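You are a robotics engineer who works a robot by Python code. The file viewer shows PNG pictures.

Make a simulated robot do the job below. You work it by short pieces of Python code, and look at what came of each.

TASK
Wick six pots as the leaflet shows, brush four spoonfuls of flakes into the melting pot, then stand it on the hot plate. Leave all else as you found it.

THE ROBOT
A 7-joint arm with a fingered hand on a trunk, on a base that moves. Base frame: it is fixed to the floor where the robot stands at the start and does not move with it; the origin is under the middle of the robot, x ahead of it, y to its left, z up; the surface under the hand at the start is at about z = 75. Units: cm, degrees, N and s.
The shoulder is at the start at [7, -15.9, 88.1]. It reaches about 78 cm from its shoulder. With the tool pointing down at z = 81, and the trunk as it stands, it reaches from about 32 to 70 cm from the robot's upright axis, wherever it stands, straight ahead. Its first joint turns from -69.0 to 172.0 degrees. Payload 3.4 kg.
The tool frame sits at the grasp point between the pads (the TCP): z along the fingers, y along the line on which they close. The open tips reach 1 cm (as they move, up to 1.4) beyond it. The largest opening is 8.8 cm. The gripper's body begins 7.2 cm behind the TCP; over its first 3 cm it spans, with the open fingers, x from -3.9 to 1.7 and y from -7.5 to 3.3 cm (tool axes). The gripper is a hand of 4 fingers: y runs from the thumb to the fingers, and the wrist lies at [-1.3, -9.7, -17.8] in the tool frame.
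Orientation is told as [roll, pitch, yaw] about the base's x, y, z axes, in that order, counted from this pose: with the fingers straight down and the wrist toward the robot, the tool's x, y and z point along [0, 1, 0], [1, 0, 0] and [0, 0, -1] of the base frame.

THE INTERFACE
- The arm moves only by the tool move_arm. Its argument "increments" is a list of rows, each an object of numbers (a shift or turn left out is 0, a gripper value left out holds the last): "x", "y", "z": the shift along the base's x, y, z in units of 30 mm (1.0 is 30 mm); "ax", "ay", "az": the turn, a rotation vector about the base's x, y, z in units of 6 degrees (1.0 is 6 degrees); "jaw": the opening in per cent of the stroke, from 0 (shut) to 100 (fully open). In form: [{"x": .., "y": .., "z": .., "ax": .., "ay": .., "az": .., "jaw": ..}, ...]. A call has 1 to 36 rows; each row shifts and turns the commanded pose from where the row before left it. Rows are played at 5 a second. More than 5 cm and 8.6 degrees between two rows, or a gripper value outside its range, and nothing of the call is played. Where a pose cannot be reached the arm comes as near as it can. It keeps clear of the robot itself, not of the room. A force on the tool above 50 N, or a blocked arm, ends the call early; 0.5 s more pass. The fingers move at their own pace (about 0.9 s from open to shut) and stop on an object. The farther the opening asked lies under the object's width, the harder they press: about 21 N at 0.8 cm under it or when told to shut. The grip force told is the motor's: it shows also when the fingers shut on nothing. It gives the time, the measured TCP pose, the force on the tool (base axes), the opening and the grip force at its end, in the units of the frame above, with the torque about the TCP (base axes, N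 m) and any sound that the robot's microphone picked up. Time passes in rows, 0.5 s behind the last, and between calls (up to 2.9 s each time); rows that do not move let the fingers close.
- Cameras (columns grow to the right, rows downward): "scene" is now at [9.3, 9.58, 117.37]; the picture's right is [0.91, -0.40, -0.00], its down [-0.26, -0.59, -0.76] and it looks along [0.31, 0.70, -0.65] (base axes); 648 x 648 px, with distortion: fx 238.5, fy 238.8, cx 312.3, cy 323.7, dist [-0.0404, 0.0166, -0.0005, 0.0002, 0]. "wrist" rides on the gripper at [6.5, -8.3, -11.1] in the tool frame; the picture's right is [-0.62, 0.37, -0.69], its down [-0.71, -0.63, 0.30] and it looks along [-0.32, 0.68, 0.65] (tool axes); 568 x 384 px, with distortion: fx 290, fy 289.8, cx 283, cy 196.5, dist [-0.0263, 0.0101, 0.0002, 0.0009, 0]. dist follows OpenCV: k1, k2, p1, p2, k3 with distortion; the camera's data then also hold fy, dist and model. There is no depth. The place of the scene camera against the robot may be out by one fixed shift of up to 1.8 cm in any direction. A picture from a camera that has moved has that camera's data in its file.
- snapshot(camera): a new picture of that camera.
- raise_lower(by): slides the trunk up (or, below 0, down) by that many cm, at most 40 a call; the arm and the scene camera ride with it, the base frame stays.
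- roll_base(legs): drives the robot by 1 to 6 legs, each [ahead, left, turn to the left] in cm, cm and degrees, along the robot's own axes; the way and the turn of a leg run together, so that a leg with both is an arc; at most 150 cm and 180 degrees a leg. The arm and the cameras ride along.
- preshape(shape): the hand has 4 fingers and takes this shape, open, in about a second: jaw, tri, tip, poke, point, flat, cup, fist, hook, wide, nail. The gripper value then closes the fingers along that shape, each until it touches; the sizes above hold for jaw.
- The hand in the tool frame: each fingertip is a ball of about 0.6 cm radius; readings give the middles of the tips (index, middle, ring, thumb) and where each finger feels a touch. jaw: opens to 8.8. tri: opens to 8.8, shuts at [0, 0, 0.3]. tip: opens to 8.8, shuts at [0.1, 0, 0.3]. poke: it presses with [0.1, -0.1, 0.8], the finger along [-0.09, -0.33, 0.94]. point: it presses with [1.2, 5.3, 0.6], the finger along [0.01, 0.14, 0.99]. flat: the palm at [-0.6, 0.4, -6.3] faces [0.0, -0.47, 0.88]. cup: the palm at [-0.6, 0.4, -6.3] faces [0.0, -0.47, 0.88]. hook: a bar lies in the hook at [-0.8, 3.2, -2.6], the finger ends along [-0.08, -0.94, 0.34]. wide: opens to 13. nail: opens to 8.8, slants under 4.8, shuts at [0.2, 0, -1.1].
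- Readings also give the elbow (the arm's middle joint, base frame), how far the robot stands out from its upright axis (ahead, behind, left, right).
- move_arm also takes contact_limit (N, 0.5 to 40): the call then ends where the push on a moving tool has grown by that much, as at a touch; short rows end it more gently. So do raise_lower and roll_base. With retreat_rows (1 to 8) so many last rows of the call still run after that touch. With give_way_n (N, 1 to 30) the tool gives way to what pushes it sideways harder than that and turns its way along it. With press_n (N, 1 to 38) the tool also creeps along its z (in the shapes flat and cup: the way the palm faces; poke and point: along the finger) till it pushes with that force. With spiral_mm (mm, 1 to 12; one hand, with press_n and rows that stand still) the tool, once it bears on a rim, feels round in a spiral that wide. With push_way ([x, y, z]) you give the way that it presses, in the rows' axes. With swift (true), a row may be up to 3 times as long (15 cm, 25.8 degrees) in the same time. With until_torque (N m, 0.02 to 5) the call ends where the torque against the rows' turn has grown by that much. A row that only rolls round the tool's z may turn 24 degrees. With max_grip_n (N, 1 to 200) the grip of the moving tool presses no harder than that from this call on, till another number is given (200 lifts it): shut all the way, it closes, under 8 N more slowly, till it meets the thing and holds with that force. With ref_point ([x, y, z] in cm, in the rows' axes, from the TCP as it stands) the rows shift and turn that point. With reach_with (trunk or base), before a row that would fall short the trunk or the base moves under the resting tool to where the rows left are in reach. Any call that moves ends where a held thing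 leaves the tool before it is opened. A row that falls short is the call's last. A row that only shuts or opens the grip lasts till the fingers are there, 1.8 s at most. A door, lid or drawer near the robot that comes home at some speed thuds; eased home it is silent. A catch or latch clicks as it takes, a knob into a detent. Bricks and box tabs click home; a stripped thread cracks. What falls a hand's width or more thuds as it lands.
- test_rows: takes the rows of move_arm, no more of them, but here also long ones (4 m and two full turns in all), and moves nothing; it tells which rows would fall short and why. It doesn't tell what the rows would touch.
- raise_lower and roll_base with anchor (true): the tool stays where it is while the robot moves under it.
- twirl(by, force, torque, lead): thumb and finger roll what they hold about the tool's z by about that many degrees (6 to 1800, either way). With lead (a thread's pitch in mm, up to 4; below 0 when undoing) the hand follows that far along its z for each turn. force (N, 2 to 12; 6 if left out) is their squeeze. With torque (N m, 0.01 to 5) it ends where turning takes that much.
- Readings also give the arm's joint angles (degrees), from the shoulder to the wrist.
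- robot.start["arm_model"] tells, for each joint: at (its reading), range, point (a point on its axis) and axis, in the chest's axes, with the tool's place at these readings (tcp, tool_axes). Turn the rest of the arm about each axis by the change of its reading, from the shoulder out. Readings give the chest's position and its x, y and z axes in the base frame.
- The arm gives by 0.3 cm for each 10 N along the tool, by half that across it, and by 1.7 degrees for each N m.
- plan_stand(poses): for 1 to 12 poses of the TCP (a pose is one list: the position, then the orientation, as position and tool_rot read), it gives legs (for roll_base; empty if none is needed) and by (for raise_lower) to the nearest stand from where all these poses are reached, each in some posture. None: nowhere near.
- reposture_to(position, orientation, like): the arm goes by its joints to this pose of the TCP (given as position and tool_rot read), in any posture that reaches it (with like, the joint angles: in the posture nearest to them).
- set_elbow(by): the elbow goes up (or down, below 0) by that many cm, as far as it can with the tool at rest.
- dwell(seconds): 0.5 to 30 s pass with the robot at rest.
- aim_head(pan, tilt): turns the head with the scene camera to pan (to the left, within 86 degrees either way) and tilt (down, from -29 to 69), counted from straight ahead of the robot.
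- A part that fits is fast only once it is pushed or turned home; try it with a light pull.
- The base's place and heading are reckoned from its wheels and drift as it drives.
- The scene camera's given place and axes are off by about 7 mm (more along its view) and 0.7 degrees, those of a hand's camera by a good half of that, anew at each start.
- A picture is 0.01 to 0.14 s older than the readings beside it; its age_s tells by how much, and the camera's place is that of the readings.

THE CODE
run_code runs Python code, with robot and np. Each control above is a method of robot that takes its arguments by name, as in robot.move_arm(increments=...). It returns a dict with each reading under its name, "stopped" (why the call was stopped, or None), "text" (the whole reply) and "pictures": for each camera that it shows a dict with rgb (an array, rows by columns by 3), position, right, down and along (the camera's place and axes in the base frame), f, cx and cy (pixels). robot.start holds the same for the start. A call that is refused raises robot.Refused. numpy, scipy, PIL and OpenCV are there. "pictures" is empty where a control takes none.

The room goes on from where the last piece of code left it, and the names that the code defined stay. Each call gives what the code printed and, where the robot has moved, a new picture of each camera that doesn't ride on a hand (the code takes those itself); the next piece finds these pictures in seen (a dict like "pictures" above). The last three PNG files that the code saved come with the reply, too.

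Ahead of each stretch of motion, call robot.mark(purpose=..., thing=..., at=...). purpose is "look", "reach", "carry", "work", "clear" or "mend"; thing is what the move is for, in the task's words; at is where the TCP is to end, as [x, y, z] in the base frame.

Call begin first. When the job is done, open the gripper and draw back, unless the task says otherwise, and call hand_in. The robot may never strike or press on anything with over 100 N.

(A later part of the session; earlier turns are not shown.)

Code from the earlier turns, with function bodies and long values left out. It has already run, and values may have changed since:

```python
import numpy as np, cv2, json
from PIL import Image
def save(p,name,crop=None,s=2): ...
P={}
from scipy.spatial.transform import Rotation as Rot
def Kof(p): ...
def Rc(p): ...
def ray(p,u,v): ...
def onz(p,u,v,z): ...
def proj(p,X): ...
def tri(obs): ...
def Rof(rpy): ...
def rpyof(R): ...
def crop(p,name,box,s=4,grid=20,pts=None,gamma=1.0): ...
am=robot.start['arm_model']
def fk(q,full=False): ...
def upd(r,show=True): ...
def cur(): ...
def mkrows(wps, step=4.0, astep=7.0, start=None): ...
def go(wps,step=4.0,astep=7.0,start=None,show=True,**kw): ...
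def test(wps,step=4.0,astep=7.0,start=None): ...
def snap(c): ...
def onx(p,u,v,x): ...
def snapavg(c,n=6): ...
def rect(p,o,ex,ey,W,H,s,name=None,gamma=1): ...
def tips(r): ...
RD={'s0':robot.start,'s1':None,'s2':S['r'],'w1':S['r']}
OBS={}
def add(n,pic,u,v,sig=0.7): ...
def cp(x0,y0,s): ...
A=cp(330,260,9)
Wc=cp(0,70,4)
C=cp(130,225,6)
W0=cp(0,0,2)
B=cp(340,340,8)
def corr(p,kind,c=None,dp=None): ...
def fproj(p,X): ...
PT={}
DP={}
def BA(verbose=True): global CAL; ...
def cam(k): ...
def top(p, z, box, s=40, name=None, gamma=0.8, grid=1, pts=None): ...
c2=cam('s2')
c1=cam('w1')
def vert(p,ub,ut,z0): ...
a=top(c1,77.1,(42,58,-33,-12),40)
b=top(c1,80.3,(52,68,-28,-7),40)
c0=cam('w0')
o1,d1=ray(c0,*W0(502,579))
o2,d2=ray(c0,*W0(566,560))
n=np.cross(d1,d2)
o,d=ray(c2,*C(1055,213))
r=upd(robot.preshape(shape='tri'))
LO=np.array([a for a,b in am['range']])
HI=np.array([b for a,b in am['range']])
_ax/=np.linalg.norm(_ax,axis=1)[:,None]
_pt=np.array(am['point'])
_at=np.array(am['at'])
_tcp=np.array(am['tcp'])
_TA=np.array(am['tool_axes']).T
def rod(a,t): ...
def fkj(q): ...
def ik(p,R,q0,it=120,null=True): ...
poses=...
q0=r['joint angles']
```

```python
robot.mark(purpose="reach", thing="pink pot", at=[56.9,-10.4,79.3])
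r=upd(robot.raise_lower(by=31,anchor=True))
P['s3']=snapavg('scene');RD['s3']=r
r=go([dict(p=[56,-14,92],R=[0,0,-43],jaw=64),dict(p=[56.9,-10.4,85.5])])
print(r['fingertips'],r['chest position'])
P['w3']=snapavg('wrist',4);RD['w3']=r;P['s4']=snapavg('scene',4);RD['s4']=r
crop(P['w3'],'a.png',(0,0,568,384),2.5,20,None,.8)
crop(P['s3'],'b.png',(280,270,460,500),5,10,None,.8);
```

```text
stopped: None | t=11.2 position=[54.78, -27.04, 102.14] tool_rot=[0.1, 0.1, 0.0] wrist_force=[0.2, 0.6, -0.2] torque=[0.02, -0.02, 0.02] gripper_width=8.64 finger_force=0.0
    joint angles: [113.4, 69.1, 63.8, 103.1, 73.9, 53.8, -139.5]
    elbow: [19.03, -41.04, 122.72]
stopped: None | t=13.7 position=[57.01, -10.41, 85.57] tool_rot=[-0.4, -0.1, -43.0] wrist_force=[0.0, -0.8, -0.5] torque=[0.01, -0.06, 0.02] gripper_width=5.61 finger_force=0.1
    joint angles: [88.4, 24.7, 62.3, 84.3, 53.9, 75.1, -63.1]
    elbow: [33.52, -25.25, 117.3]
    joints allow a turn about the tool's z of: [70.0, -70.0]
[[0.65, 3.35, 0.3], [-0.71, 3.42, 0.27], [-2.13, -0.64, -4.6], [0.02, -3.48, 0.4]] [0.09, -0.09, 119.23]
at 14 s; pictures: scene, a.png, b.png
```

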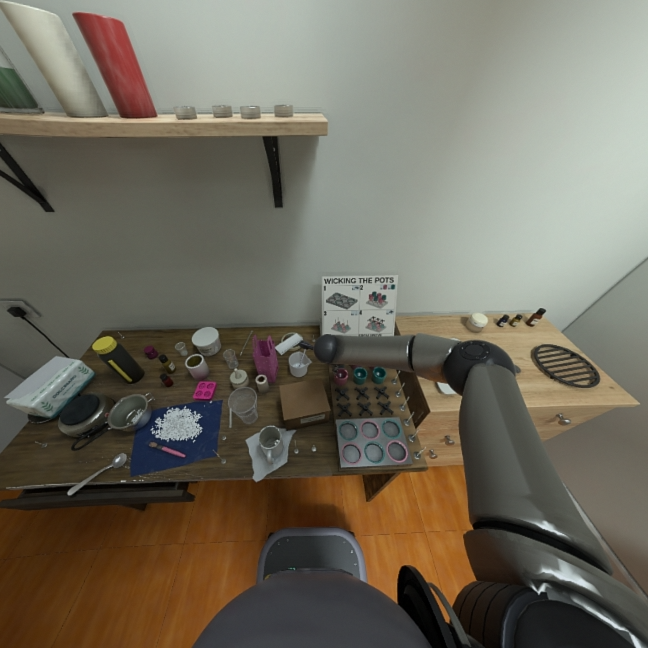

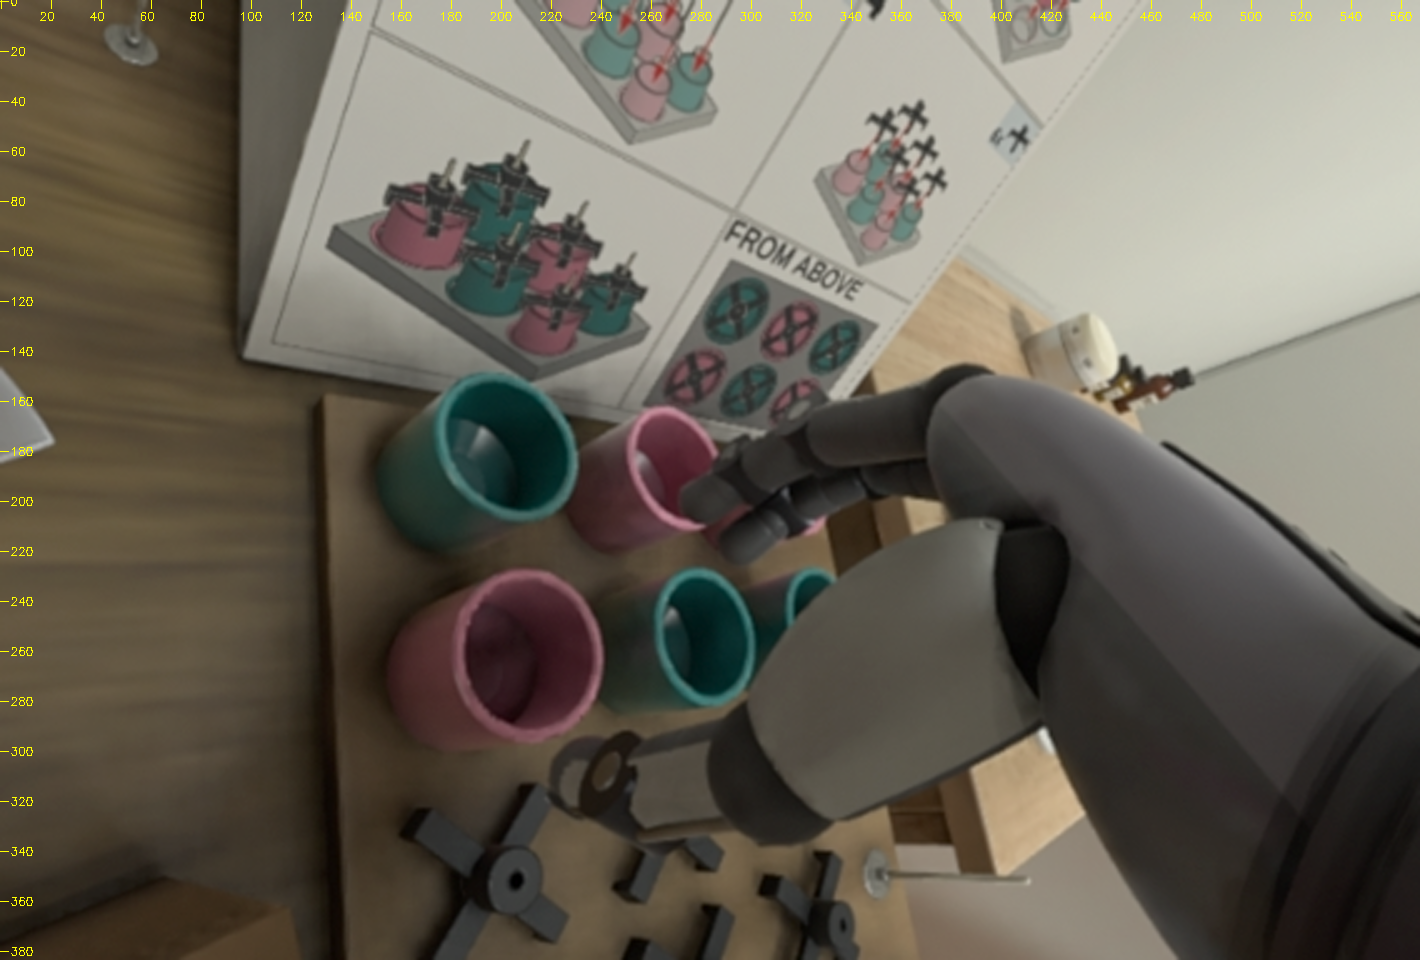

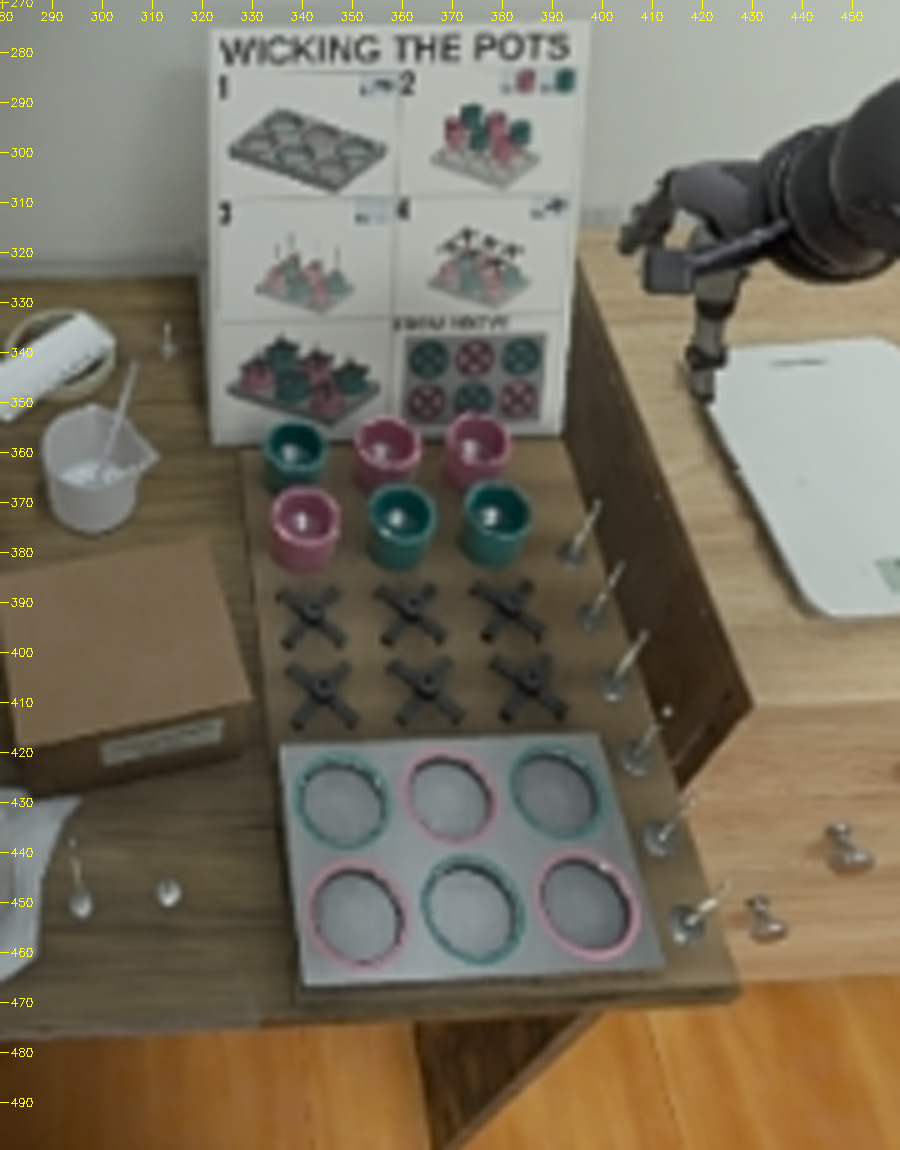

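```python
from scipy.ndimage import map_coordinates, gaussian_filter
W25=cp(0,0,2.5);S3=cp(280,270,5)
for n,a in [('crBR',(842,926)),('wt1',(1028,880)),('wb1',(884,875)),('lTL',(737,311)),('lTM',(789,329)),('lTR',(835,346)),('lBL',(695,376)),('crBL',(516,879)),('lcBL',(244,357)),('wbk',(133,40))]:
    add(n,'w3',*W25(*a),.7)
add('crBL','s2',*A(228,562),.4);add('lcBL','w1',*Wc(147,85),.8);add('lcBL','s2',325.4,291.5,.7)
for n,a in [('lTL',(429,358)),('lTM',(475,357)),('lTR',(521,356)),('lBL',(427,401)),('lBR',(519,399)),('lcBL',(213,444)),('lcBR',(561,433)),('lcTR',(591,21)),('crBL',(313,611)),('crBM',(412,608)),('crBR',(511,605)),('crFR',(534,677)),('wt1',(598,502)),('wt2',(622,565)),('wb1',(573,553)),('wb2',(592,615)),('wb3',(613,684)),('tA',(81,902)),('tB',(168,892)),('potBL',(296,443)),('potBM',(388,440)),('potBR',(478,437)),('potFM',(401,509)),('potFR',(497,506)),
  ('trFL',(305,983)),('trFR',(663,965)),('trBL',(280,744)),('trBR',(599,734)),('chest',(752,705))]:
    add(n,'s3',*S3(*a),.5)
for n,a in [('trFL',(139,611)),('trFR',(1036,571)),('trBL',(55,121)),('trBR',(796,96)),('chest',(1142,45))]: add(n,'s2',*B(*a),.4)
BA(False)
for n in ['potBL','potBM','potBR','potFM','potFR','crBL','crBM','crBR','crFR','wt1','wt2','wb1','wb2','trFL','trFR','trBL','trBR','chest','tA','matc']:
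    print(n,PT[n],[(k,np.round(fproj(cam(k),PT[n])[0]-[u,v],1).tolist()) for k,u,v,s in OBS[n]])
def score(p,kind):
    im=p['rgb'].astype(float)
    if kind=='L': return im.mean(2)
    if kind=='sat': return np.abs(im[...,0]-im[...,1])
    if kind=='pink': return im[...,0]-im[...,1]
    if kind=='teal': return im[...,1]-im[...,0]
def ringfit(ps,c,rad,kind='L',w=.25,freez=False,freer=True,angs=None,search=.5):
    # maximise ridge response of a horizontal ring in one or more pictures
    ims=[gaussian_filter(score(p,kind),.6) for p in ps]
    th=np.radians(np.arange(0,360,4) if angs is None else angs);U=np.stack([np.cos(th),np.sin(th),0*th],1)
    def val(c,r):
        t=0
        for p,im in zip(ps,ims):
            f=lambda rr:map_coordinates(im,fproj(p,c+U*rr)[:,::-1].T,order=1,mode='nearest')
            m=f(r);d=m-.5*(f(r-w)+f(r+w));t+=np.mean(np.tanh(d/25))
        return t/len(ps)
    c=np.array(c,float);g=np.arange(-search,search+.01,.1)
    best=max((val(c+[a,b,0],rad),a,b) for a in g for b in g);c=c+[best[1],best[2],0]
    from scipy.optimize import minimize
    def un(x): return c+[x[0],x[1],x[2] if freez else 0],rad+(x[3] if freer else 0)
    o=minimize(lambda x:-val(*un(x)),np.zeros(4),method='Nelder-Mead',options=dict(initial_simplex=np.vstack([np.zeros(4),np.eye(4)*.06]),xatol=.003,fatol=1e-5))
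    cc,rr=un(o.x);return cc,round(rr,2),round(-o.fun,2)
c1=cam('w1');c2=cam('s2');c3=cam('w3');cs3=cam('s3')
POT={}
for n,c in dict(FL=[56.9,-10.4,80.3],BL=PT['potBL'],FM=PT['potFM']).items():
    print(n,ringfit([c3],c,2.05),ringfit([c1],c,2.05),ringfit([c2],c,2.05),ringfit([c3,c1,c2],c,2.05,freez=True))
SOCK={}
zt=np.mean([PT[n][2] for n in('trFL','trFR','trBL','trBR')]);print('tray z',zt)
for n,c,k in [('fL',(40,-11.3),'teal'),('fM',(40.1,-17.5),'pink'),('fR',(40.3,-23.8),'teal'),('nL',(33.9,-11.5),'pink'),('nM',(34,-17.7),'teal'),('nR',(34.2,-24),'pink')]:
    a=ringfit([c2,cs3],[c[0],c[1],zt],2.65,k,.45,freez=True);print(n,a,ringfit([c2],[c[0],c[1],zt],2.65,k,.45));SOCK[n]=a[0]
```

```text
cal [-0.2  -1.24 -0.7  -0.19  0.46 -0.87  0.34  0.07  0.02  0.2   0.09  0.12 -0.38  0.36  0.14] 
sd  [0.15 0.26 0.6  0.13 0.43 0.41 0.15 0.19 0.14 0.1  0.11 0.12 0.25 0.2  0.16] rms 9.273000121276052
potBL [ 62.42 -10.16  80.52] [('s2', [-0.0, -0.1]), ('w1', [0.1, -0.1]), ('s3', [0.0, 0.6])]
potBM [ 62.54 -16.54  80.59] [('s2', [-0.1, -0.1]), ('w1', [0.1, -0.1]), ('s3', [0.2, 0.7])]
potBR [ 62.83 -22.81  80.53] [('s2', [-0.0, -0.0]), ('w1', [0.1, -0.3]), ('s3', [0.3, 0.7])]
potFM [ 56.93 -16.69  80.55] [('s2', [-0.0, -0.1]), ('w1', [0.1, -0.3]), ('s3', [0.3, 1.0])]
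potFR [ 57.13 -22.96  80.62] [('s2', [0.1, -0.0]), ('w1', [0.0, -0.5]), ('s3', [0.2, 0.9])]
crBL [ 51.83 -10.67  78.03] [('w3', [0.2, 0.0]), ('s2', [-0.3, 0.4]), ('s3', [0.1, -1.3])]
crBM [ 51.59 -16.92  78.62] [('s2', [-0.1, 0.1]), ('w1', [-0.1, 0.1]), ('s3', [0.3, -1.0])]
crBR [ 51.21 -22.85  79.44] [('s2', [0.3, -0.5]), ('w1', [-7.5, 2.2]), ('w3', [-0.5, -47.6]), ('s3', [-0.1, -0.7])]
crFR [ 46.64 -23.43  78.63] [('s2', [-0.1, -0.0]), ('w1', [0.1, 0.4]), ('s3', [-0.3, -0.2])]
wt1 [ 54.62 -27.43  85.34] [('s2', [0.8, -3.2]), ('w1', [-10.7, 2.4]), ('w3', [-0.5, -81.2]), ('s3', [-0.8, -0.0])]
wt2 [ 51.45 -28.74  83.43] [('s2', [0.2, 0.1]), ('w1', [-0.1, -0.1]), ('s3', [-0.3, -0.2])]
wb1 [ 54.81 -27.58  79.11] [('s2', [0.8, -2.9]), ('w1', [-7.5, 1.9]), ('w3', [-0.6, -72.9]), ('s3', [-0.4, 0.1])]
wb2 [ 51.36 -28.61  77.16] [('s2', [-0.0, -0.1]), ('w1', [0.0, -0.0]), ('s3', [0.0, 0.3])]
trFL [30.19 -8.37 78.33] [('s3', [0.0, 0.0]), ('s2', [-0.0, -0.0])]
trFR [ 30.8  -26.98  78.47] [('s3', [0.2, 0.2]), ('s2', [-0.1, -0.1])]
trBL [42.85 -7.94 77.94] [('s3', [0.0, 0.0]), ('s2', [-0.0, -0.0])]
trBR [ 43.19 -26.61  78.38] [('s3', [-0.3, -0.2]), ('s2', [0.1, 0.1])]
chest [ 44.86 -36.36  78.31] [('s3', [-0.1, -0.1]), ('s2', [0.0, 0.0])]
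tA [34.84  3.4  75.77] [('s2', [-0.2, 0.0]), ('s0', [-0.0, -0.0]), ('s3', [0.2, -0.0])]
matc [50.73 28.32 74.7 ] [('s2', [0.5, 0.2]), ('w0', [-0.7, -0.3]), ('s0', [0.8, -0.2])]
FL (array([ 57.26, -10.31,  80.3 ]), np.float64(2.0), np.float64(0.94)) (array([ 56.86, -10.33,  80.3 ]), np.float64(2.1), np.float64(0.59)) (array([ 57.14, -10.52,  80.3 ]), np.float64(2.02), np.float64(0.52)) (array([ 57.17, -10.38,  80.2 ]), np.float64(1.99), np.float64(0.53))
BL (array([ 62.76, -10.01,  80.52]), np.float64(1.99), np.float64(0.87)) (array([ 62.51, -10.24,  80.52]), np.float64(2.03), np.float64(0.71)) (array([ 62.55, -10.23,  80.52]), np.float64(2.09), np.float64(0.3)) (array([ 62.77, -10.16,  80.29]), np.float64(2.04), np.float64(0.49))
FM (array([ 57.42, -16.3 ,  80.55]), np.float64(1.96), np.float64(0.91)) (array([ 57.03, -16.77,  80.55]), np.float64(2.02), np.float64(0.86)) (array([ 56.93, -16.76,  80.55]), np.float64(2.02), np.float64(0.36)) (array([ 57.06, -16.77,  80.47]), np.float64(2.02), np.float64(0.39))
tray z 78.28102891086621
fL (array([ 39.27, -11.18,  78.67]), np.float64(2.54), np.float64(0.47)) (array([ 39.51, -11.29,  78.28]), np.float64(2.55), np.float64(0.64))
fM (array([ 39.49, -17.26,  78.63]), np.float64(2.52), np.float64(0.51)) (array([ 39.72, -17.4 ,  78.28]), np.float64(2.55), np.float64(0.66))
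fR (array([ 39.79, -23.41,  78.49]), np.float64(2.54), np.float64(0.44)) (array([ 39.94, -23.52,  78.28]), np.float64(2.55), np.float64(0.6))
nL (array([ 33.28, -11.35,  78.92]), np.float64(2.52), np.float64(0.6)) (array([ 33.59, -11.52,  78.28]), np.float64(2.55), np.float64(0.79))
nM (array([ 33.65, -17.52,  78.61]), np.float64(2.56), np.float64(0.54)) (array([ 33.82, -17.64,  78.28]), np.float64(2.57), np.float64(0.77))
nR (array([ 33.89, -23.62,  78.55]), np.float64(2.53), np.float64(0.57)) (array([ 34.03, -23.76,  78.28]), np.float64(2.55), np.float64(0.71))
at 14 s; pictures: none, as the robot has not moved
```

```python
def rm(n,k): OBS[n]=[o for o in OBS[n] if o[0]!=k]
for n in('crBR','wt1','wb1'): rm(n,'w3')
add('crFR','w3',*W25(842,926));add('wb3','w3',*W25(884,875));add('wt3','w3',*W25(1028,880));add('wt3','s2',*A(1112,547),.4);add('wt3','s3',*S3(645,634),.5)
for n in ['potBL','potBM','potBR','potFM','potFR']: rm(n,'s3')
BA(False)
def rep(ns):
    for n in ns: print(n,PT[n],[(k,np.round(fproj(cam(k),PT[n])[0]-[u,v],1).tolist()) for k,u,v,s in OBS[n]])
rep(['potBL','potFM','potFR','crBL','crBM','crBR','crFR','wt1','wt2','wt3','wb1','wb2','wb3','trFL','trFR','trBL','trBR','chest','tA','matc','lTL','lcBL','wbk'])
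print(DP)
c1=cam('w1');c2=cam('s2');c3=cam('w3');cs3=cam('s3')
for n,c in dict(FL=[56.9,-10.4,80.3],BL=PT['potBL'],FM=PT['potFM']).items():
    print(n,ringfit([c3],c,2.05),ringfit([c1],c,2.05),ringfit([c3,c1],c,2.05,freez=True))
zt=np.mean([PT[n][2] for n in('trFL','trFR','trBL','trBR')]);print('tray z',zt)
for n,c,k in [('fL',(40,-11.3),'teal'),('fM',(40.1,-17.5),'pink'),('fR',(40.3,-23.8),'teal'),('nL',(33.9,-11.5),'pink'),('nM',(34,-17.7),'teal'),('nR',(34.2,-24),'pink')]:
    a=ringfit([c2,cs3],[c[0],c[1],zt],2.65,k,.45,freez=True);print(n,a,ringfit([c2],[c[0],c[1],77.4],2.65,k,.45));SOCK[n]=a[0]
```

```text
cal [-0.16 -0.67 -0.91 -0.16  0.58 -0.96  0.06 -0.44 -0.3   0.1   0.03  0.08 -0.06 -0.11  0.01] 
sd  [0.14 0.23 0.67 0.13 0.49 0.46 0.14 0.16 0.13 0.08 0.09 0.11 0.2  0.16 0.15] rms 0.3850836754121054
potBL [ 62.74 -10.28  80.22] [('s2', [0.0, 0.0]), ('w1', [0.0, -0.0])]
potFM [ 57.18 -16.82  80.22] [('s2', [0.0, 0.0]), ('w1', [-0.0, -0.0])]
potFR [ 57.34 -23.15  80.27] [('s2', [0.1, 0.1]), ('w1', [-0.0, -0.2])]
crBL [ 51.71 -10.64  78.15] [('w3', [-0.1, 0.1]), ('s2', [0.1, 0.1]), ('s3', [0.1, -0.7])]
crBM [ 51.83 -17.01  78.25] [('s2', [-0.1, 0.2]), ('w1', [-0.1, 0.1]), ('s3', [0.2, -0.9])]
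crBR [ 52.   -23.36  78.23] [('s2', [0.1, 0.3]), ('w1', [-0.2, -0.1]), ('s3', [0.2, -1.0])]
crFR [ 46.79 -23.53  78.21] [('s2', [-0.1, 0.0]), ('w1', [0.1, 0.2]), ('s3', [-0.3, 0.0]), ('w3', [0.1, -0.1])]
wt1 [ 56.18 -28.77  83.04] [('s2', [0.2, 0.1]), ('w1', [-0.2, -0.2]), ('s3', [0.1, -0.2])]
wt2 [ 51.58 -28.93  83.09] [('s2', [0.2, 0.1]), ('w1', [-0.0, -0.1]), ('s3', [-0.2, -0.2])]
wt3 [ 47.06 -29.06  83.02] [('w3', [0.2, -0.1]), ('s2', [0.0, 0.2]), ('s3', [-0.2, -0.2])]
wb1 [ 56.13 -28.7   76.77] [('s2', [0.1, -0.0]), ('w1', [-0.0, -0.3]), ('s3', [0.0, 0.3])]
wb2 [ 51.52 -28.82  76.76] [('s2', [-0.0, -0.1]), ('w1', [0.0, -0.1]), ('s3', [0.1, 0.4])]
wb3 [ 47.03 -28.99  76.68] [('s2', [-0.1, -0.1]), ('w1', [-0.1, 0.2]), ('s3', [0.1, -0.1]), ('w3', [-0.1, -0.1])]
trFL [30.6  -8.27 77.19] [('s3', [-0.1, -0.0]), ('s2', [0.0, 0.0])]
trFR [ 30.85 -27.05  77.82] [('s3', [0.4, 0.5]), ('s2', [-0.2, -0.2])]
trBL [43.29 -7.9  77.25] [('s3', [-0.1, -0.0]), ('s2', [0.1, 0.0])]
trBR [ 43.37 -26.78  77.83] [('s3', [-0.2, -0.1]), ('s2', [0.1, 0.0])]
chest [ 44.89 -36.58  77.88] [('s3', [0.1, 0.1]), ('s2', [-0.0, -0.0])]
tA [35.28  3.64 75.05] [('s2', [0.1, -0.1]), ('s0', [-0.0, -0.1]), ('s3', [-0.0, 0.1])]
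matc [50.79 28.18 74.96] [('s2', [0.2, 0.1]), ('w0', [-0.8, -0.4]), ('s0', [1.2, 0.2])]
lTL [ 69.88 -20.59  80.88] [('s2', [-0.1, 0.1]), ('w1', [0.1, -0.1]), ('w3', [0.1, -0.1]), ('s3', [0.1, 0.4])]
lcBL [66.42 -4.9  75.54] [('w3', [-0.0, -0.0]), ('w1', [0.0, -0.0]), ('s2', [0.2, -0.2]), ('s3', [-0.0, 0.2])]
wbk [76.11 -1.85 75.28] [('s2', [0.2, -0.2]), ('w0', [0.6, -0.6]), ('w3', [-0.1, 0.2])]
{'s0': array([ 0.  , -0.  , -0.01,  0.01, -0.01, -0.01]), 's1': array([-0.  ,  0.01,  0.01, -0.02,  0.02,  0.  ]), 's2': array([ 0.  , -0.  , -0.01, -0.01, -0.  , -0.01]), 'w0': array([ 0.  ,  0.01,  0.  , -0.02,  0.01, -0.  ]), 'w1': array([ 0.01,  0.  ,  0.01, -0.01, -0.02, -0.01]), 's3': array([-0.  , -0.01,  0.  ,  0.02, -0.02,  0.01]), 'w3': array([-0.02, -0.  , -0.01,  0.03,  0.01,  0.01])}
FL (array([ 57.18, -10.4 ,  80.3 ]), np.float64(2.03), np.float64(0.94)) (array([ 57.05, -10.51,  80.3 ]), np.float64(2.1), np.float64(0.59)) (array([ 57.19, -10.51,  80.14]), np.float64(2.06), np.float64(0.76))
BL (array([ 62.87, -10.33,  80.22]), np.float64(2.04), np.float64(0.86)) (array([ 62.84, -10.36,  80.22]), np.float64(2.04), np.float64(0.7)) (array([ 62.87, -10.35,  80.19]), np.float64(2.05), np.float64(0.78))
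FM (array([ 57.33, -16.85,  80.22]), np.float64(2.04), np.float64(0.9)) (array([ 57.3 , -16.89,  80.22]), np.float64(2.04), np.float64(0.86)) (array([ 57.33, -16.89,  80.18]), np.float64(2.04), np.float64(0.88))
tray z 77.52319323080543
fL (array([ 39.67, -11.18,  77.89]), np.float64(2.58), np.float64(0.46)) (array([ 39.99, -11.31,  77.4 ]), np.float64(2.62), np.float64(0.63))
fM (array([ 39.81, -17.32,  77.92]), np.float64(2.56), np.float64(0.5)) (array([ 40.15, -17.55,  77.4 ]), np.float64(2.6), np.float64(0.65))
fR (array([ 40.02, -23.54,  77.84]), np.float64(2.58), np.float64(0.43)) (array([ 40.32, -23.8 ,  77.4 ]), np.float64(2.61), np.float64(0.59))
nL (array([ 33.66, -11.3 ,  77.98]), np.float64(2.56), np.float64(0.59)) (array([ 33.94, -11.46,  77.4 ]), np.float64(2.61), np.float64(0.78))
nM (array([ 33.91, -17.56,  77.79]), np.float64(2.61), np.float64(0.53)) (array([ 34.12, -17.72,  77.4 ]), np.float64(2.62), np.float64(0.76))
nR (array([ 34.04, -23.69,  77.87]), np.float64(2.57), np.float64(0.57)) (array([ 34.28, -23.98,  77.4 ]), np.float64(2.61), np.float64(0.71))
at 14 s; pictures: none, as the robot has not moved
```

```python
YP=-43
POT=dict(FL=[57.17,-10.48],FM=[57.32,-16.88],BL=[62.87,-10.34])
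for n in('BM','BR','FR'): POT[n]=ringfit([c1],[*PT['pot'+n][:2],80.2],2.04)[0][:2]
print(POT)
robot.mark(purpose="reach", thing="pink pot", at=[57.2,-10.5,79.3])
r=go([dict(p=[57.17,-10.48,82],R=[0,0,YP]),dict(p=[57.17,-10.48,79.3],step=1.5)],contact_limit=6)
if r['stopped'] is None:
    r=upd(robot.move_arm(increments=[dict(jaw=0)],max_grip_n=8));print(r['fingertips'])
P['w4']=snapavg('wrist',3);RD['w4']=r
crop(P['w4'],'a.png',(0,0,568,384),2.5,20,None,.8);
print(ringfit([cam('w4')],[57.17,-10.48,80.2],2.04))
```

```text
{'FL': [57.17, -10.48], 'FM': [57.32, -16.88], 'BL': [62.87, -10.34], 'BM': array([ 63.01, -16.75]), 'BR': array([ 63.17, -23.13]), 'FR': array([ 57.47, -23.27])}
stopped: None | t=16.7 position=[57.2, -10.54, 79.2] tool_rot=[0.1, 0.1, -43.2] wrist_force=[0.3, -0.4, -0.5] torque=[0.03, 0.0, 0.0] gripper_width=5.61 finger_force=0.1
    joint angles: [80.7, 21.0, 60.7, 75.5, 49.6, 69.2, -61.0]
    elbow: [33.37, -23.46, 113.31]
    joints allow a turn about the tool's z of: [50.0, -140.0]
stopped: None | t=18.3 position=[57.2, -10.54, 79.21] tool_rot=[0.3, -0.1, -43.2] wrist_force=[-0.6, -0.3, 0.2] torque=[0.03, -0.04, 0.01] gripper_width=3.77 finger_force=6.2
    mean force: [-0.19, 0.03, -0.03]
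    touch: [[0.71, 2.03, 0.27], [-0.5, 2.09, 0.28], -, [0.05, -2.18, 0.2]]
    joint angles: [80.7, 21.1, 60.7, 75.5, 49.6, 69.1, -61.0]
    elbow: [33.37, -23.46, 113.31]
    joints allow a turn about the tool's z of: [50.0, -140.0]
[[0.8, 2.46, 0.43], [-0.74, 2.35, 0.28], [-2.19, -0.61, -4.97], [-0.02, -2.64, 0.23]]
(array([ 57.16, -10.27,  80.2 ]), np.float64(2.0), np.float64(0.53))
at 18 s; pictures: scene, a.png
```

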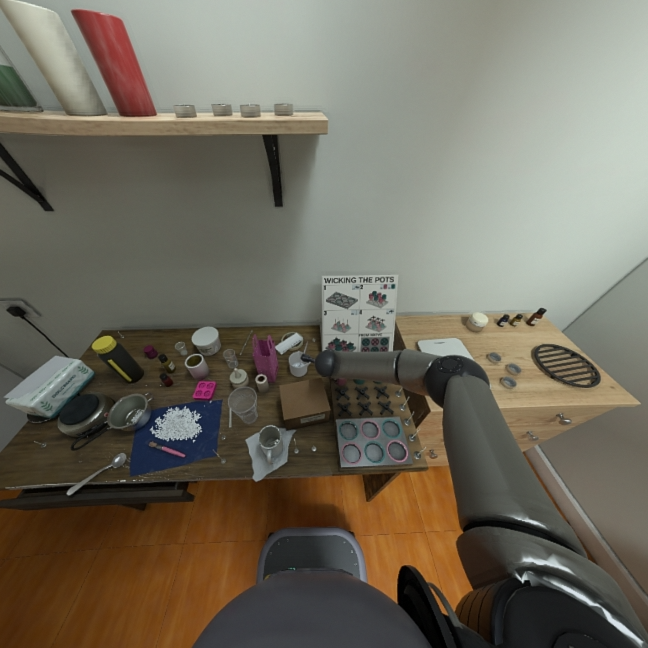

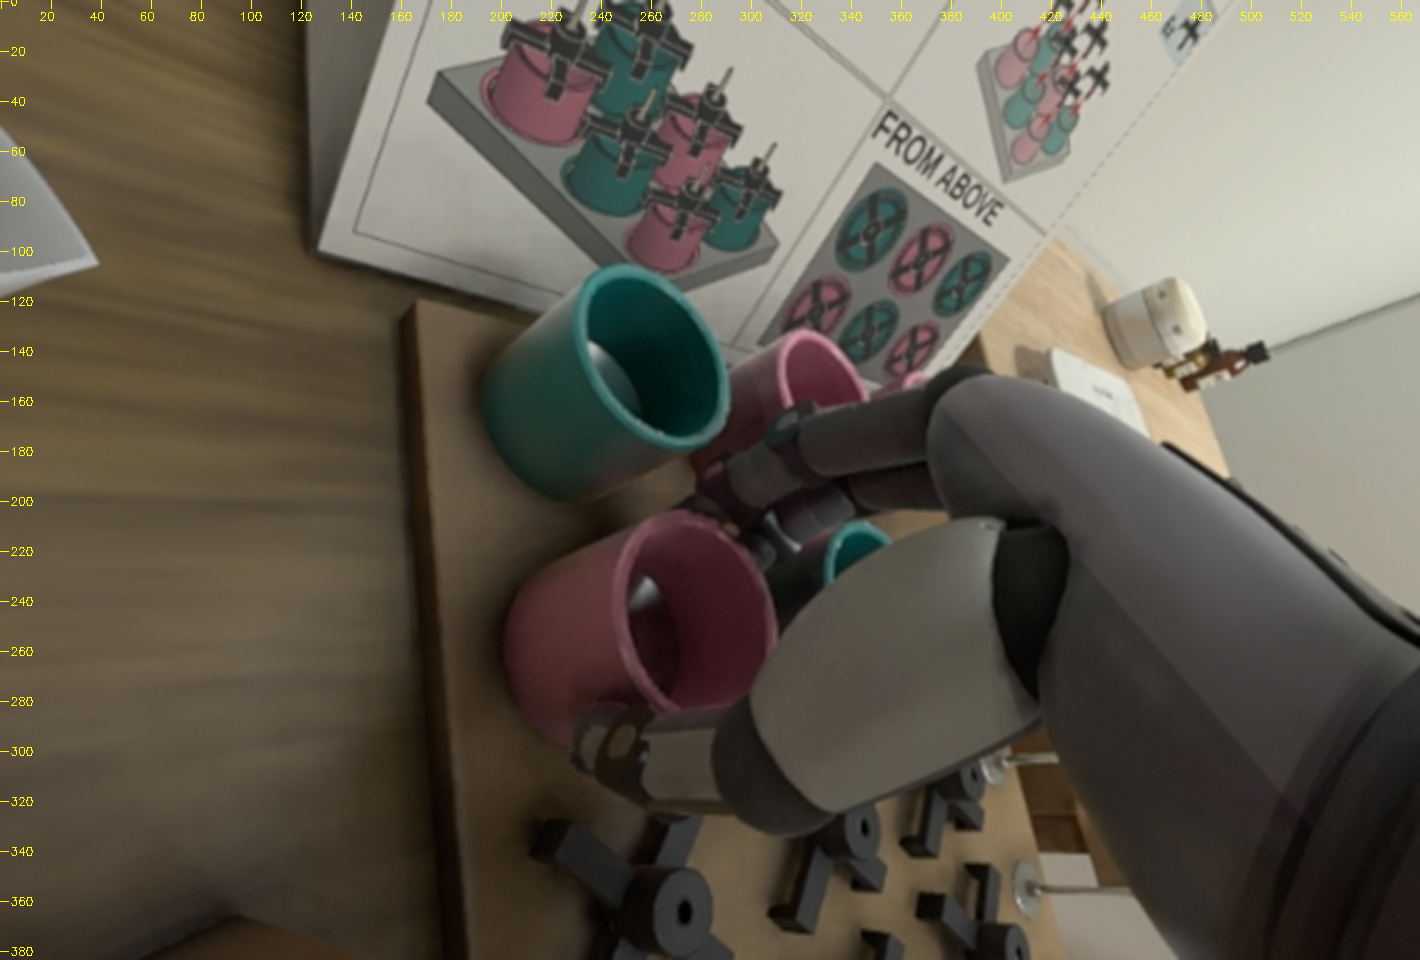

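```python
robot.mark(purpose="carry", thing="pink pot", at=[33.9,-11.7,79.6])
r=go([dict(p=[57.2,-10.54,81],step=2),dict(p=[56.3,-10.54,83.5]),dict(p=[53,-10.7,85]),dict(p=[37,-11.6,85]),dict(p=[33.9,-11.7,83.3])])
P['w5']=snapavg('wrist',4);RD['w5']=r
crop(P['w5'],'a.png',(0,0,568,384),2.5,20,None,.8);
c5=cam('w5');p,R=cur()
print('pot',ringfit([c5],p+[0,.25,1.0],2.04))
for n,k in [('fL','teal'),('fM','pink'),('nL','pink')]:
    for z in(77.2,77.5,77.8): print(n,ringfit([c5],[*SOCK[n][:2],z],2.6,k,.45))
```

```text
stopped: None | t=21.4 position=[33.82, -11.73, 83.36] tool_rot=[0.3, -0.2, -43.2] wrist_force=[0.4, -0.5, 0.0] torque=[-0.04, -0.03, 0.0] gripper_width=3.61 finger_force=8.2
    touch: [[0.72, 2.08, 0.28], [-0.65, 1.97, 0.35], -, [-0.06, -2.27, 0.23]]
    joint angles: [84.5, 38.2, 51.6, 133.6, 36.5, 96.9, -28.5]
    elbow: [30.23, -31.32, 115.07]
    joints allow a turn about the tool's z of: [250.0, -360.0]
pot (array([ 33.59, -11.47,  84.36]), np.float64(2.1), np.float64(0.44))
fL (array([ 39.88, -11.31,  77.2 ]), np.float64(2.67), np.float64(0.92))
fL (array([ 39.74, -11.14,  77.5 ]), np.float64(2.62), np.float64(0.92))
fL (array([ 39.61, -10.97,  77.8 ]), np.float64(2.58), np.float64(0.92))
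fM (array([ 40.16, -17.62,  77.2 ]), np.float64(2.6), np.float64(0.61))
fM (array([ 40.02, -17.33,  77.5 ]), np.float64(2.56), np.float64(0.61))
fM (array([ 39.88, -17.05,  77.8 ]), np.float64(2.51), np.float64(0.61))
nL (array([ 33.72, -11.34,  77.2 ]), np.float64(2.62), np.float64(0.58))
nL (array([ 33.69, -11.17,  77.5 ]), np.float64(2.58), np.float64(0.58))
nL (array([ 33.66, -11.  ,  77.8 ]), np.float64(2.53), np.float64(0.58))
at 21 s; pictures: scene, a.png
```

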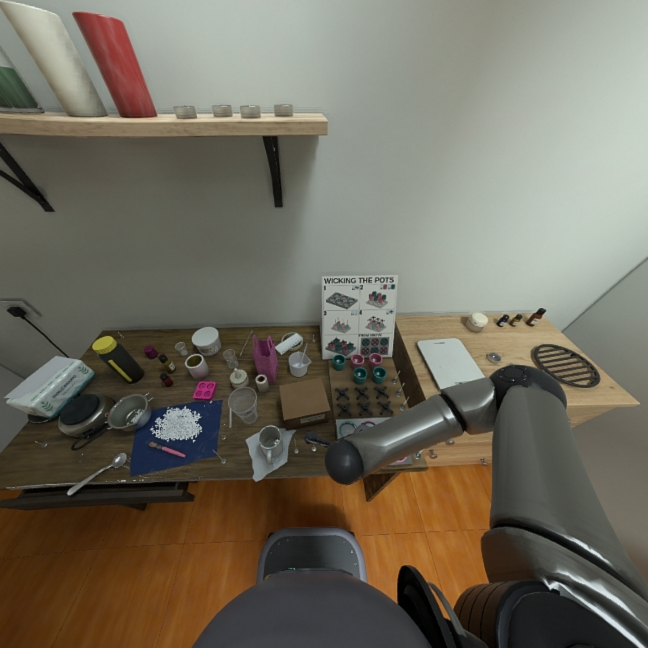

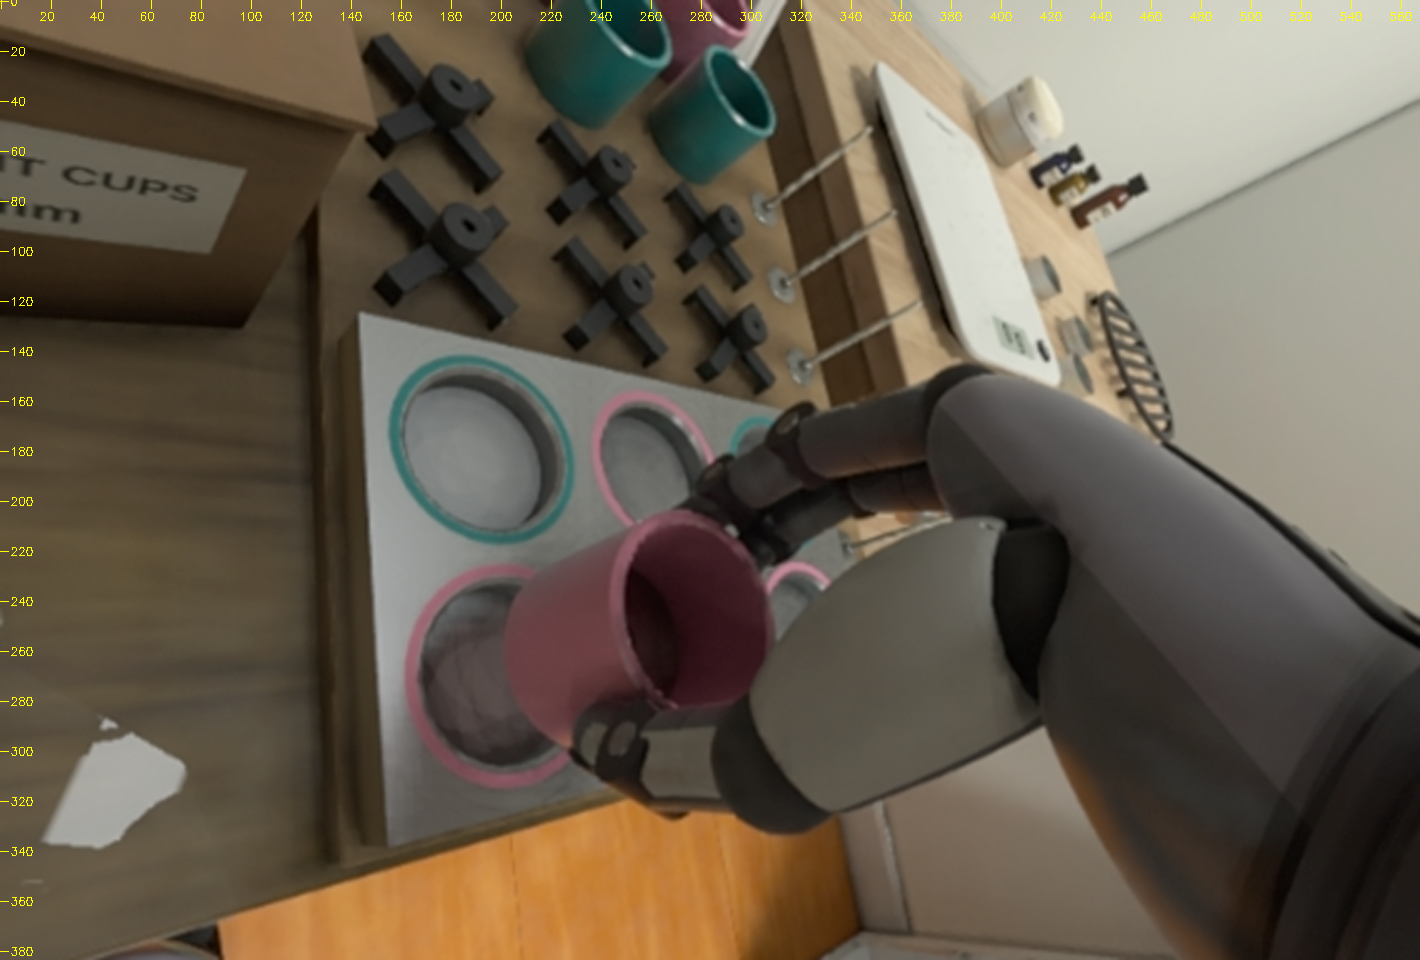

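```python
for n,a in [('trBL',(361,312)),('trFL',(388,846)),('crBL',(456,87)),('crFL',(468,226)),('crBM',(619,165)),('crFM',(637,286)),('crBR',(731,218)),('crFR',(755,323)),('wt1',(870,129)),('wt2',(895,212)),('wt3',(918,303)),('wb1',(768,205)),('wb2',(787,283)),('wb3',(805,365))]:
    add(n,'w5',*W25(*a),.7)
for n,a in [('crBL',(685,912)),('crBM',(864,828)),('crBR',(971,780)),('lTL',(870,229)),('lTM',(921,260)),('lTR',(962,284)),('lcBL',(318,250)),('wb3',(1030,889)),('wb2',(1000,762))]:
    add(n,'w4',*W25(*a),.7)
add('crFL','s2',*A(265,720),.4);add('crFM','s2',*A(538,712),.4)
for n in('crBL','crBM','crBR'): rm(n,'s3')
BA(False)
rep(['crBL','crBM','crBR','crFL','crFM','crFR','wt1','wt2','wt3','wb1','wb2','wb3','trFL','trFR','trBL','trBR','lTL','lcBL'])
c5=cam('w5');c2=cam('s2');p,R=cur()
for n,k in [('fL','teal'),('fM','pink'),('nL','pink')]:
    print(n,ringfit([c5,c2],[*SOCK[n][:2],77.3],2.6,k,.45,freez=True),ringfit([c5],[*SOCK[n][:2],77.25],2.6,k,.45))
for n,k in [('fL','teal'),('fM','pink'),('fR','teal'),('nL','pink'),('nM','teal'),('nR','pink')]: print(n,ringfit([c2],[*SOCK[n][:2],77.25],2.6,k,.45))
th=np.radians(np.arange(0,360,10));U=np.stack([np.cos(th),np.sin(th),0*th],1)
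cpot=p+[-.05,.22,0]
pts=np.vstack([fproj(c5,cpot+[0,0,1.0]+2.18*U),fproj(c5,cpot+[0,0,-3.2]+2.18*U)])
crop(P['w5'],'a.png',(140,130,340,340),5,20,pts,.7);
```

```text
cal [-0.15 -0.44 -0.92 -0.11  0.62 -1.    0.04 -0.56 -0.43  0.12 -0.01  0.09 -0.02 -0.12 -0.05] 
sd  [0.13 0.18 0.69 0.12 0.5  0.47 0.12 0.13 0.1  0.08 0.08 0.09 0.16 0.13 0.11] rms 0.4120362102203943
crBL [ 51.73 -10.64  78.1 ] [('w3', [0.3, 0.4]), ('s2', [0.3, 0.1]), ('w5', [0.1, -0.3]), ('w4', [-0.4, -0.1])]
crBM [ 51.86 -17.02  78.16] [('s2', [0.1, 0.1]), ('w1', [0.2, 0.4]), ('w5', [-0.5, -0.6]), ('w4', [0.1, 0.1])]
crBR [ 52.01 -23.31  78.16] [('s2', [0.0, 0.2]), ('w1', [-0.8, -0.2]), ('w5', [0.3, 0.5]), ('w4', [0.3, -1.4])]
crFL [ 46.56 -10.73  78.04] [('w5', [0.0, -0.0]), ('s2', [0.0, 0.0])]
crFM [ 46.69 -17.19  78.03] [('w5', [0.1, -0.2]), ('s2', [0.0, 0.2])]
crFR [ 46.82 -23.5   78.13] [('s2', [-0.1, -0.2]), ('w1', [-0.0, -0.0]), ('s3', [-0.2, -0.3]), ('w3', [0.0, -0.1]), ('w5', [0.2, 0.8])]
wt1 [ 56.23 -28.8   82.91] [('s2', [0.2, 0.2]), ('w1', [-0.2, -0.1]), ('s3', [0.1, -0.4]), ('w5', [-0.0, -0.1])]
wt2 [ 51.63 -28.96  82.93] [('s2', [0.1, 0.2]), ('w1', [-0.0, -0.1]), ('s3', [-0.2, -0.3]), ('w5', [0.2, 0.1])]
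wt3 [ 47.06 -29.07  82.87] [('w3', [-0.4, -0.0]), ('s2', [-0.0, 0.4]), ('s3', [-0.1, -0.3]), ('w5', [1.0, -0.2])]
wb1 [ 56.18 -28.73  76.62] [('s2', [0.0, 0.0]), ('w1', [-0.0, -0.3]), ('s3', [0.1, 0.1]), ('w5', [0.1, 0.1])]
wb2 [ 51.58 -28.87  76.56] [('s2', [-0.0, -0.0]), ('w1', [0.4, -0.3]), ('s3', [0.2, 0.2]), ('w5', [-0.4, -0.0]), ('w4', [0.1, 0.5])]
wb3 [ 47.05 -29.02  76.48] [('s2', [-0.1, 0.1]), ('w1', [-0.0, 0.2]), ('s3', [0.2, -0.3]), ('w3', [-0.8, -0.3]), ('w5', [-0.2, 0.1]), ('w4', [0.8, 0.0])]
trFL [30.37 -8.01 77.6 ] [('s3', [-0.3, 0.3]), ('s2', [-0.2, 0.1]), ('w5', [0.2, -0.2])]
trFR [ 30.75 -26.92  77.8 ] [('s3', [0.4, 0.5]), ('s2', [-0.2, -0.2])]
trBL [43.02 -7.76 77.61] [('s3', [-0.1, 0.2]), ('s2', [0.2, -0.2]), ('w5', [-0.2, 0.0])]
trBR [ 43.26 -26.67  77.83] [('s3', [-0.2, -0.1]), ('s2', [0.1, 0.0])]
lTL [ 69.97 -20.6   80.79] [('s2', [-0.1, 0.0]), ('w1', [0.2, -0.2]), ('w3', [-0.1, -0.4]), ('s3', [0.1, 0.2]), ('w4', [0.2, 0.4])]
lcBL [66.49 -4.88 75.48] [('w3', [-0.2, -0.1]), ('w1', [-0.0, 0.0]), ('s2', [0.3, -0.2]), ('s3', [0.0, 0.0]), ('w4', [0.1, 0.1])]
fL (array([ 39.73, -11.09,  77.7 ]), np.float64(2.6), np.float64(0.78)) (array([ 39.94, -11.34,  77.25]), np.float64(2.67), np.float64(0.92))
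fM (array([ 39.98, -17.36,  77.58]), np.float64(2.59), np.float64(0.63)) (array([ 40.19, -17.66,  77.25]), np.float64(2.62), np.float64(0.61))
nL (array([ 33.76, -11.24,  77.6 ]), np.float64(2.6), np.float64(0.68)) (array([ 33.77, -11.37,  77.25]), np.float64(2.62), np.float64(0.58))
fL (array([ 40.04, -11.23,  77.25]), np.float64(2.63), np.float64(0.62))
fM (array([ 40.18, -17.5 ,  77.25]), np.float64(2.61), np.float64(0.65))
fR (array([ 40.32, -23.77,  77.25]), np.float64(2.62), np.float64(0.58))
nL (array([ 33.96, -11.37,  77.25]), np.float64(2.62), np.float64(0.78))
nM (array([ 34.12, -17.65,  77.25]), np.float64(2.63), np.float64(0.76))
nR (array([ 34.26, -23.93,  77.25]), np.float64(2.62), np.float64(0.7))
at 21 s; pictures: a.png
```

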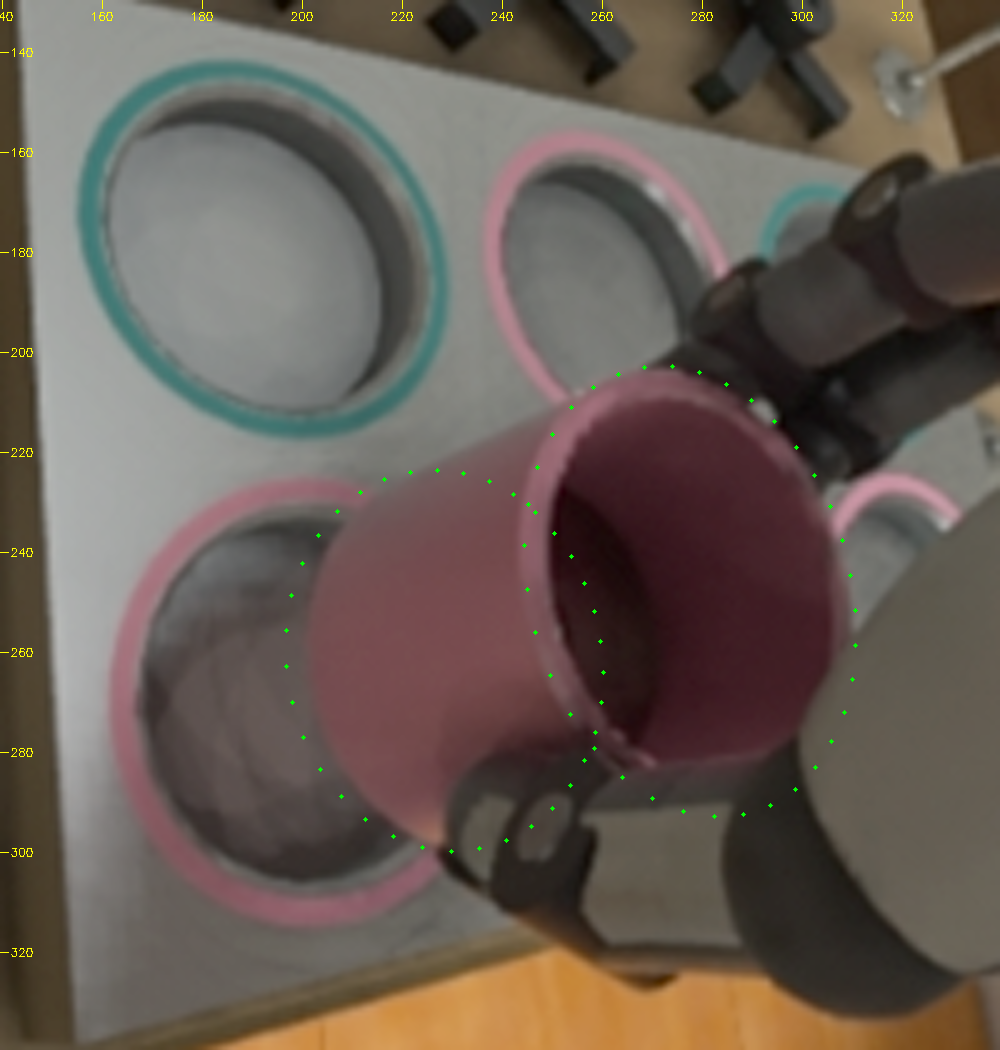

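```python
for n,k in [('fL','teal'),('fM','pink'),('fR','teal'),('nL','pink'),('nM','teal'),('nR','pink')]: SOCK[n]=ringfit([c2],[*SOCK[n][:2],77.62],2.6,k,.45)[0]
print(SOCK)
r=go([dict(p=[33.85,-11.43,81.3],R=[0,0,YP],step=2),dict(p=[33.85,-11.43,79.0],step=.4)],contact_limit=3)
P['w6']=snapavg('wrist',3);RD['w6']=r
crop(P['w6'],'a.png',(120,100,400,384),4,20,None,.7);
```

```text
{'fL': array([ 39.79, -11.13,  77.62]), 'fM': array([ 39.93, -17.33,  77.62]), 'fR': array([ 40.07, -23.55,  77.62]), 'nL': array([ 33.77, -11.26,  77.62]), 'nM': array([ 33.92, -17.48,  77.62]), 'nR': array([ 34.06, -23.7 ,  77.62])}
stopped: stopped in row 6: the force on the tool changed by as much as was asked; the commanded pose now lies on the row's line, as far along as the tool got | t=23.6 position=[33.79, -11.44, 80.58] tool_rot=[-0.1, 0.4, -42.7] wrist_force=[-0.8, 1.0, -1.4] torque=[0.05, 0.01, 0.01] gripper_width=3.61 finger_force=8.3
    touch: [[0.68, 2.07, 0.28], [-0.61, 1.91, 0.27], -, [0.02, -2.33, 0.24]]
    joint angles: [81.2, 36.2, 50.4, 129.4, 34.1, 94.5, -28.3]
    elbow: [30.17, -30.44, 113.43]
    joints allow a turn about the tool's z of: [250.0, -360.0]
    stopped in row 6: the force on the tool changed by as much as was asked; the commanded pose now lies on the row's line, as far along as the tool got
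at 24 s; pictures: scene, a.png
```

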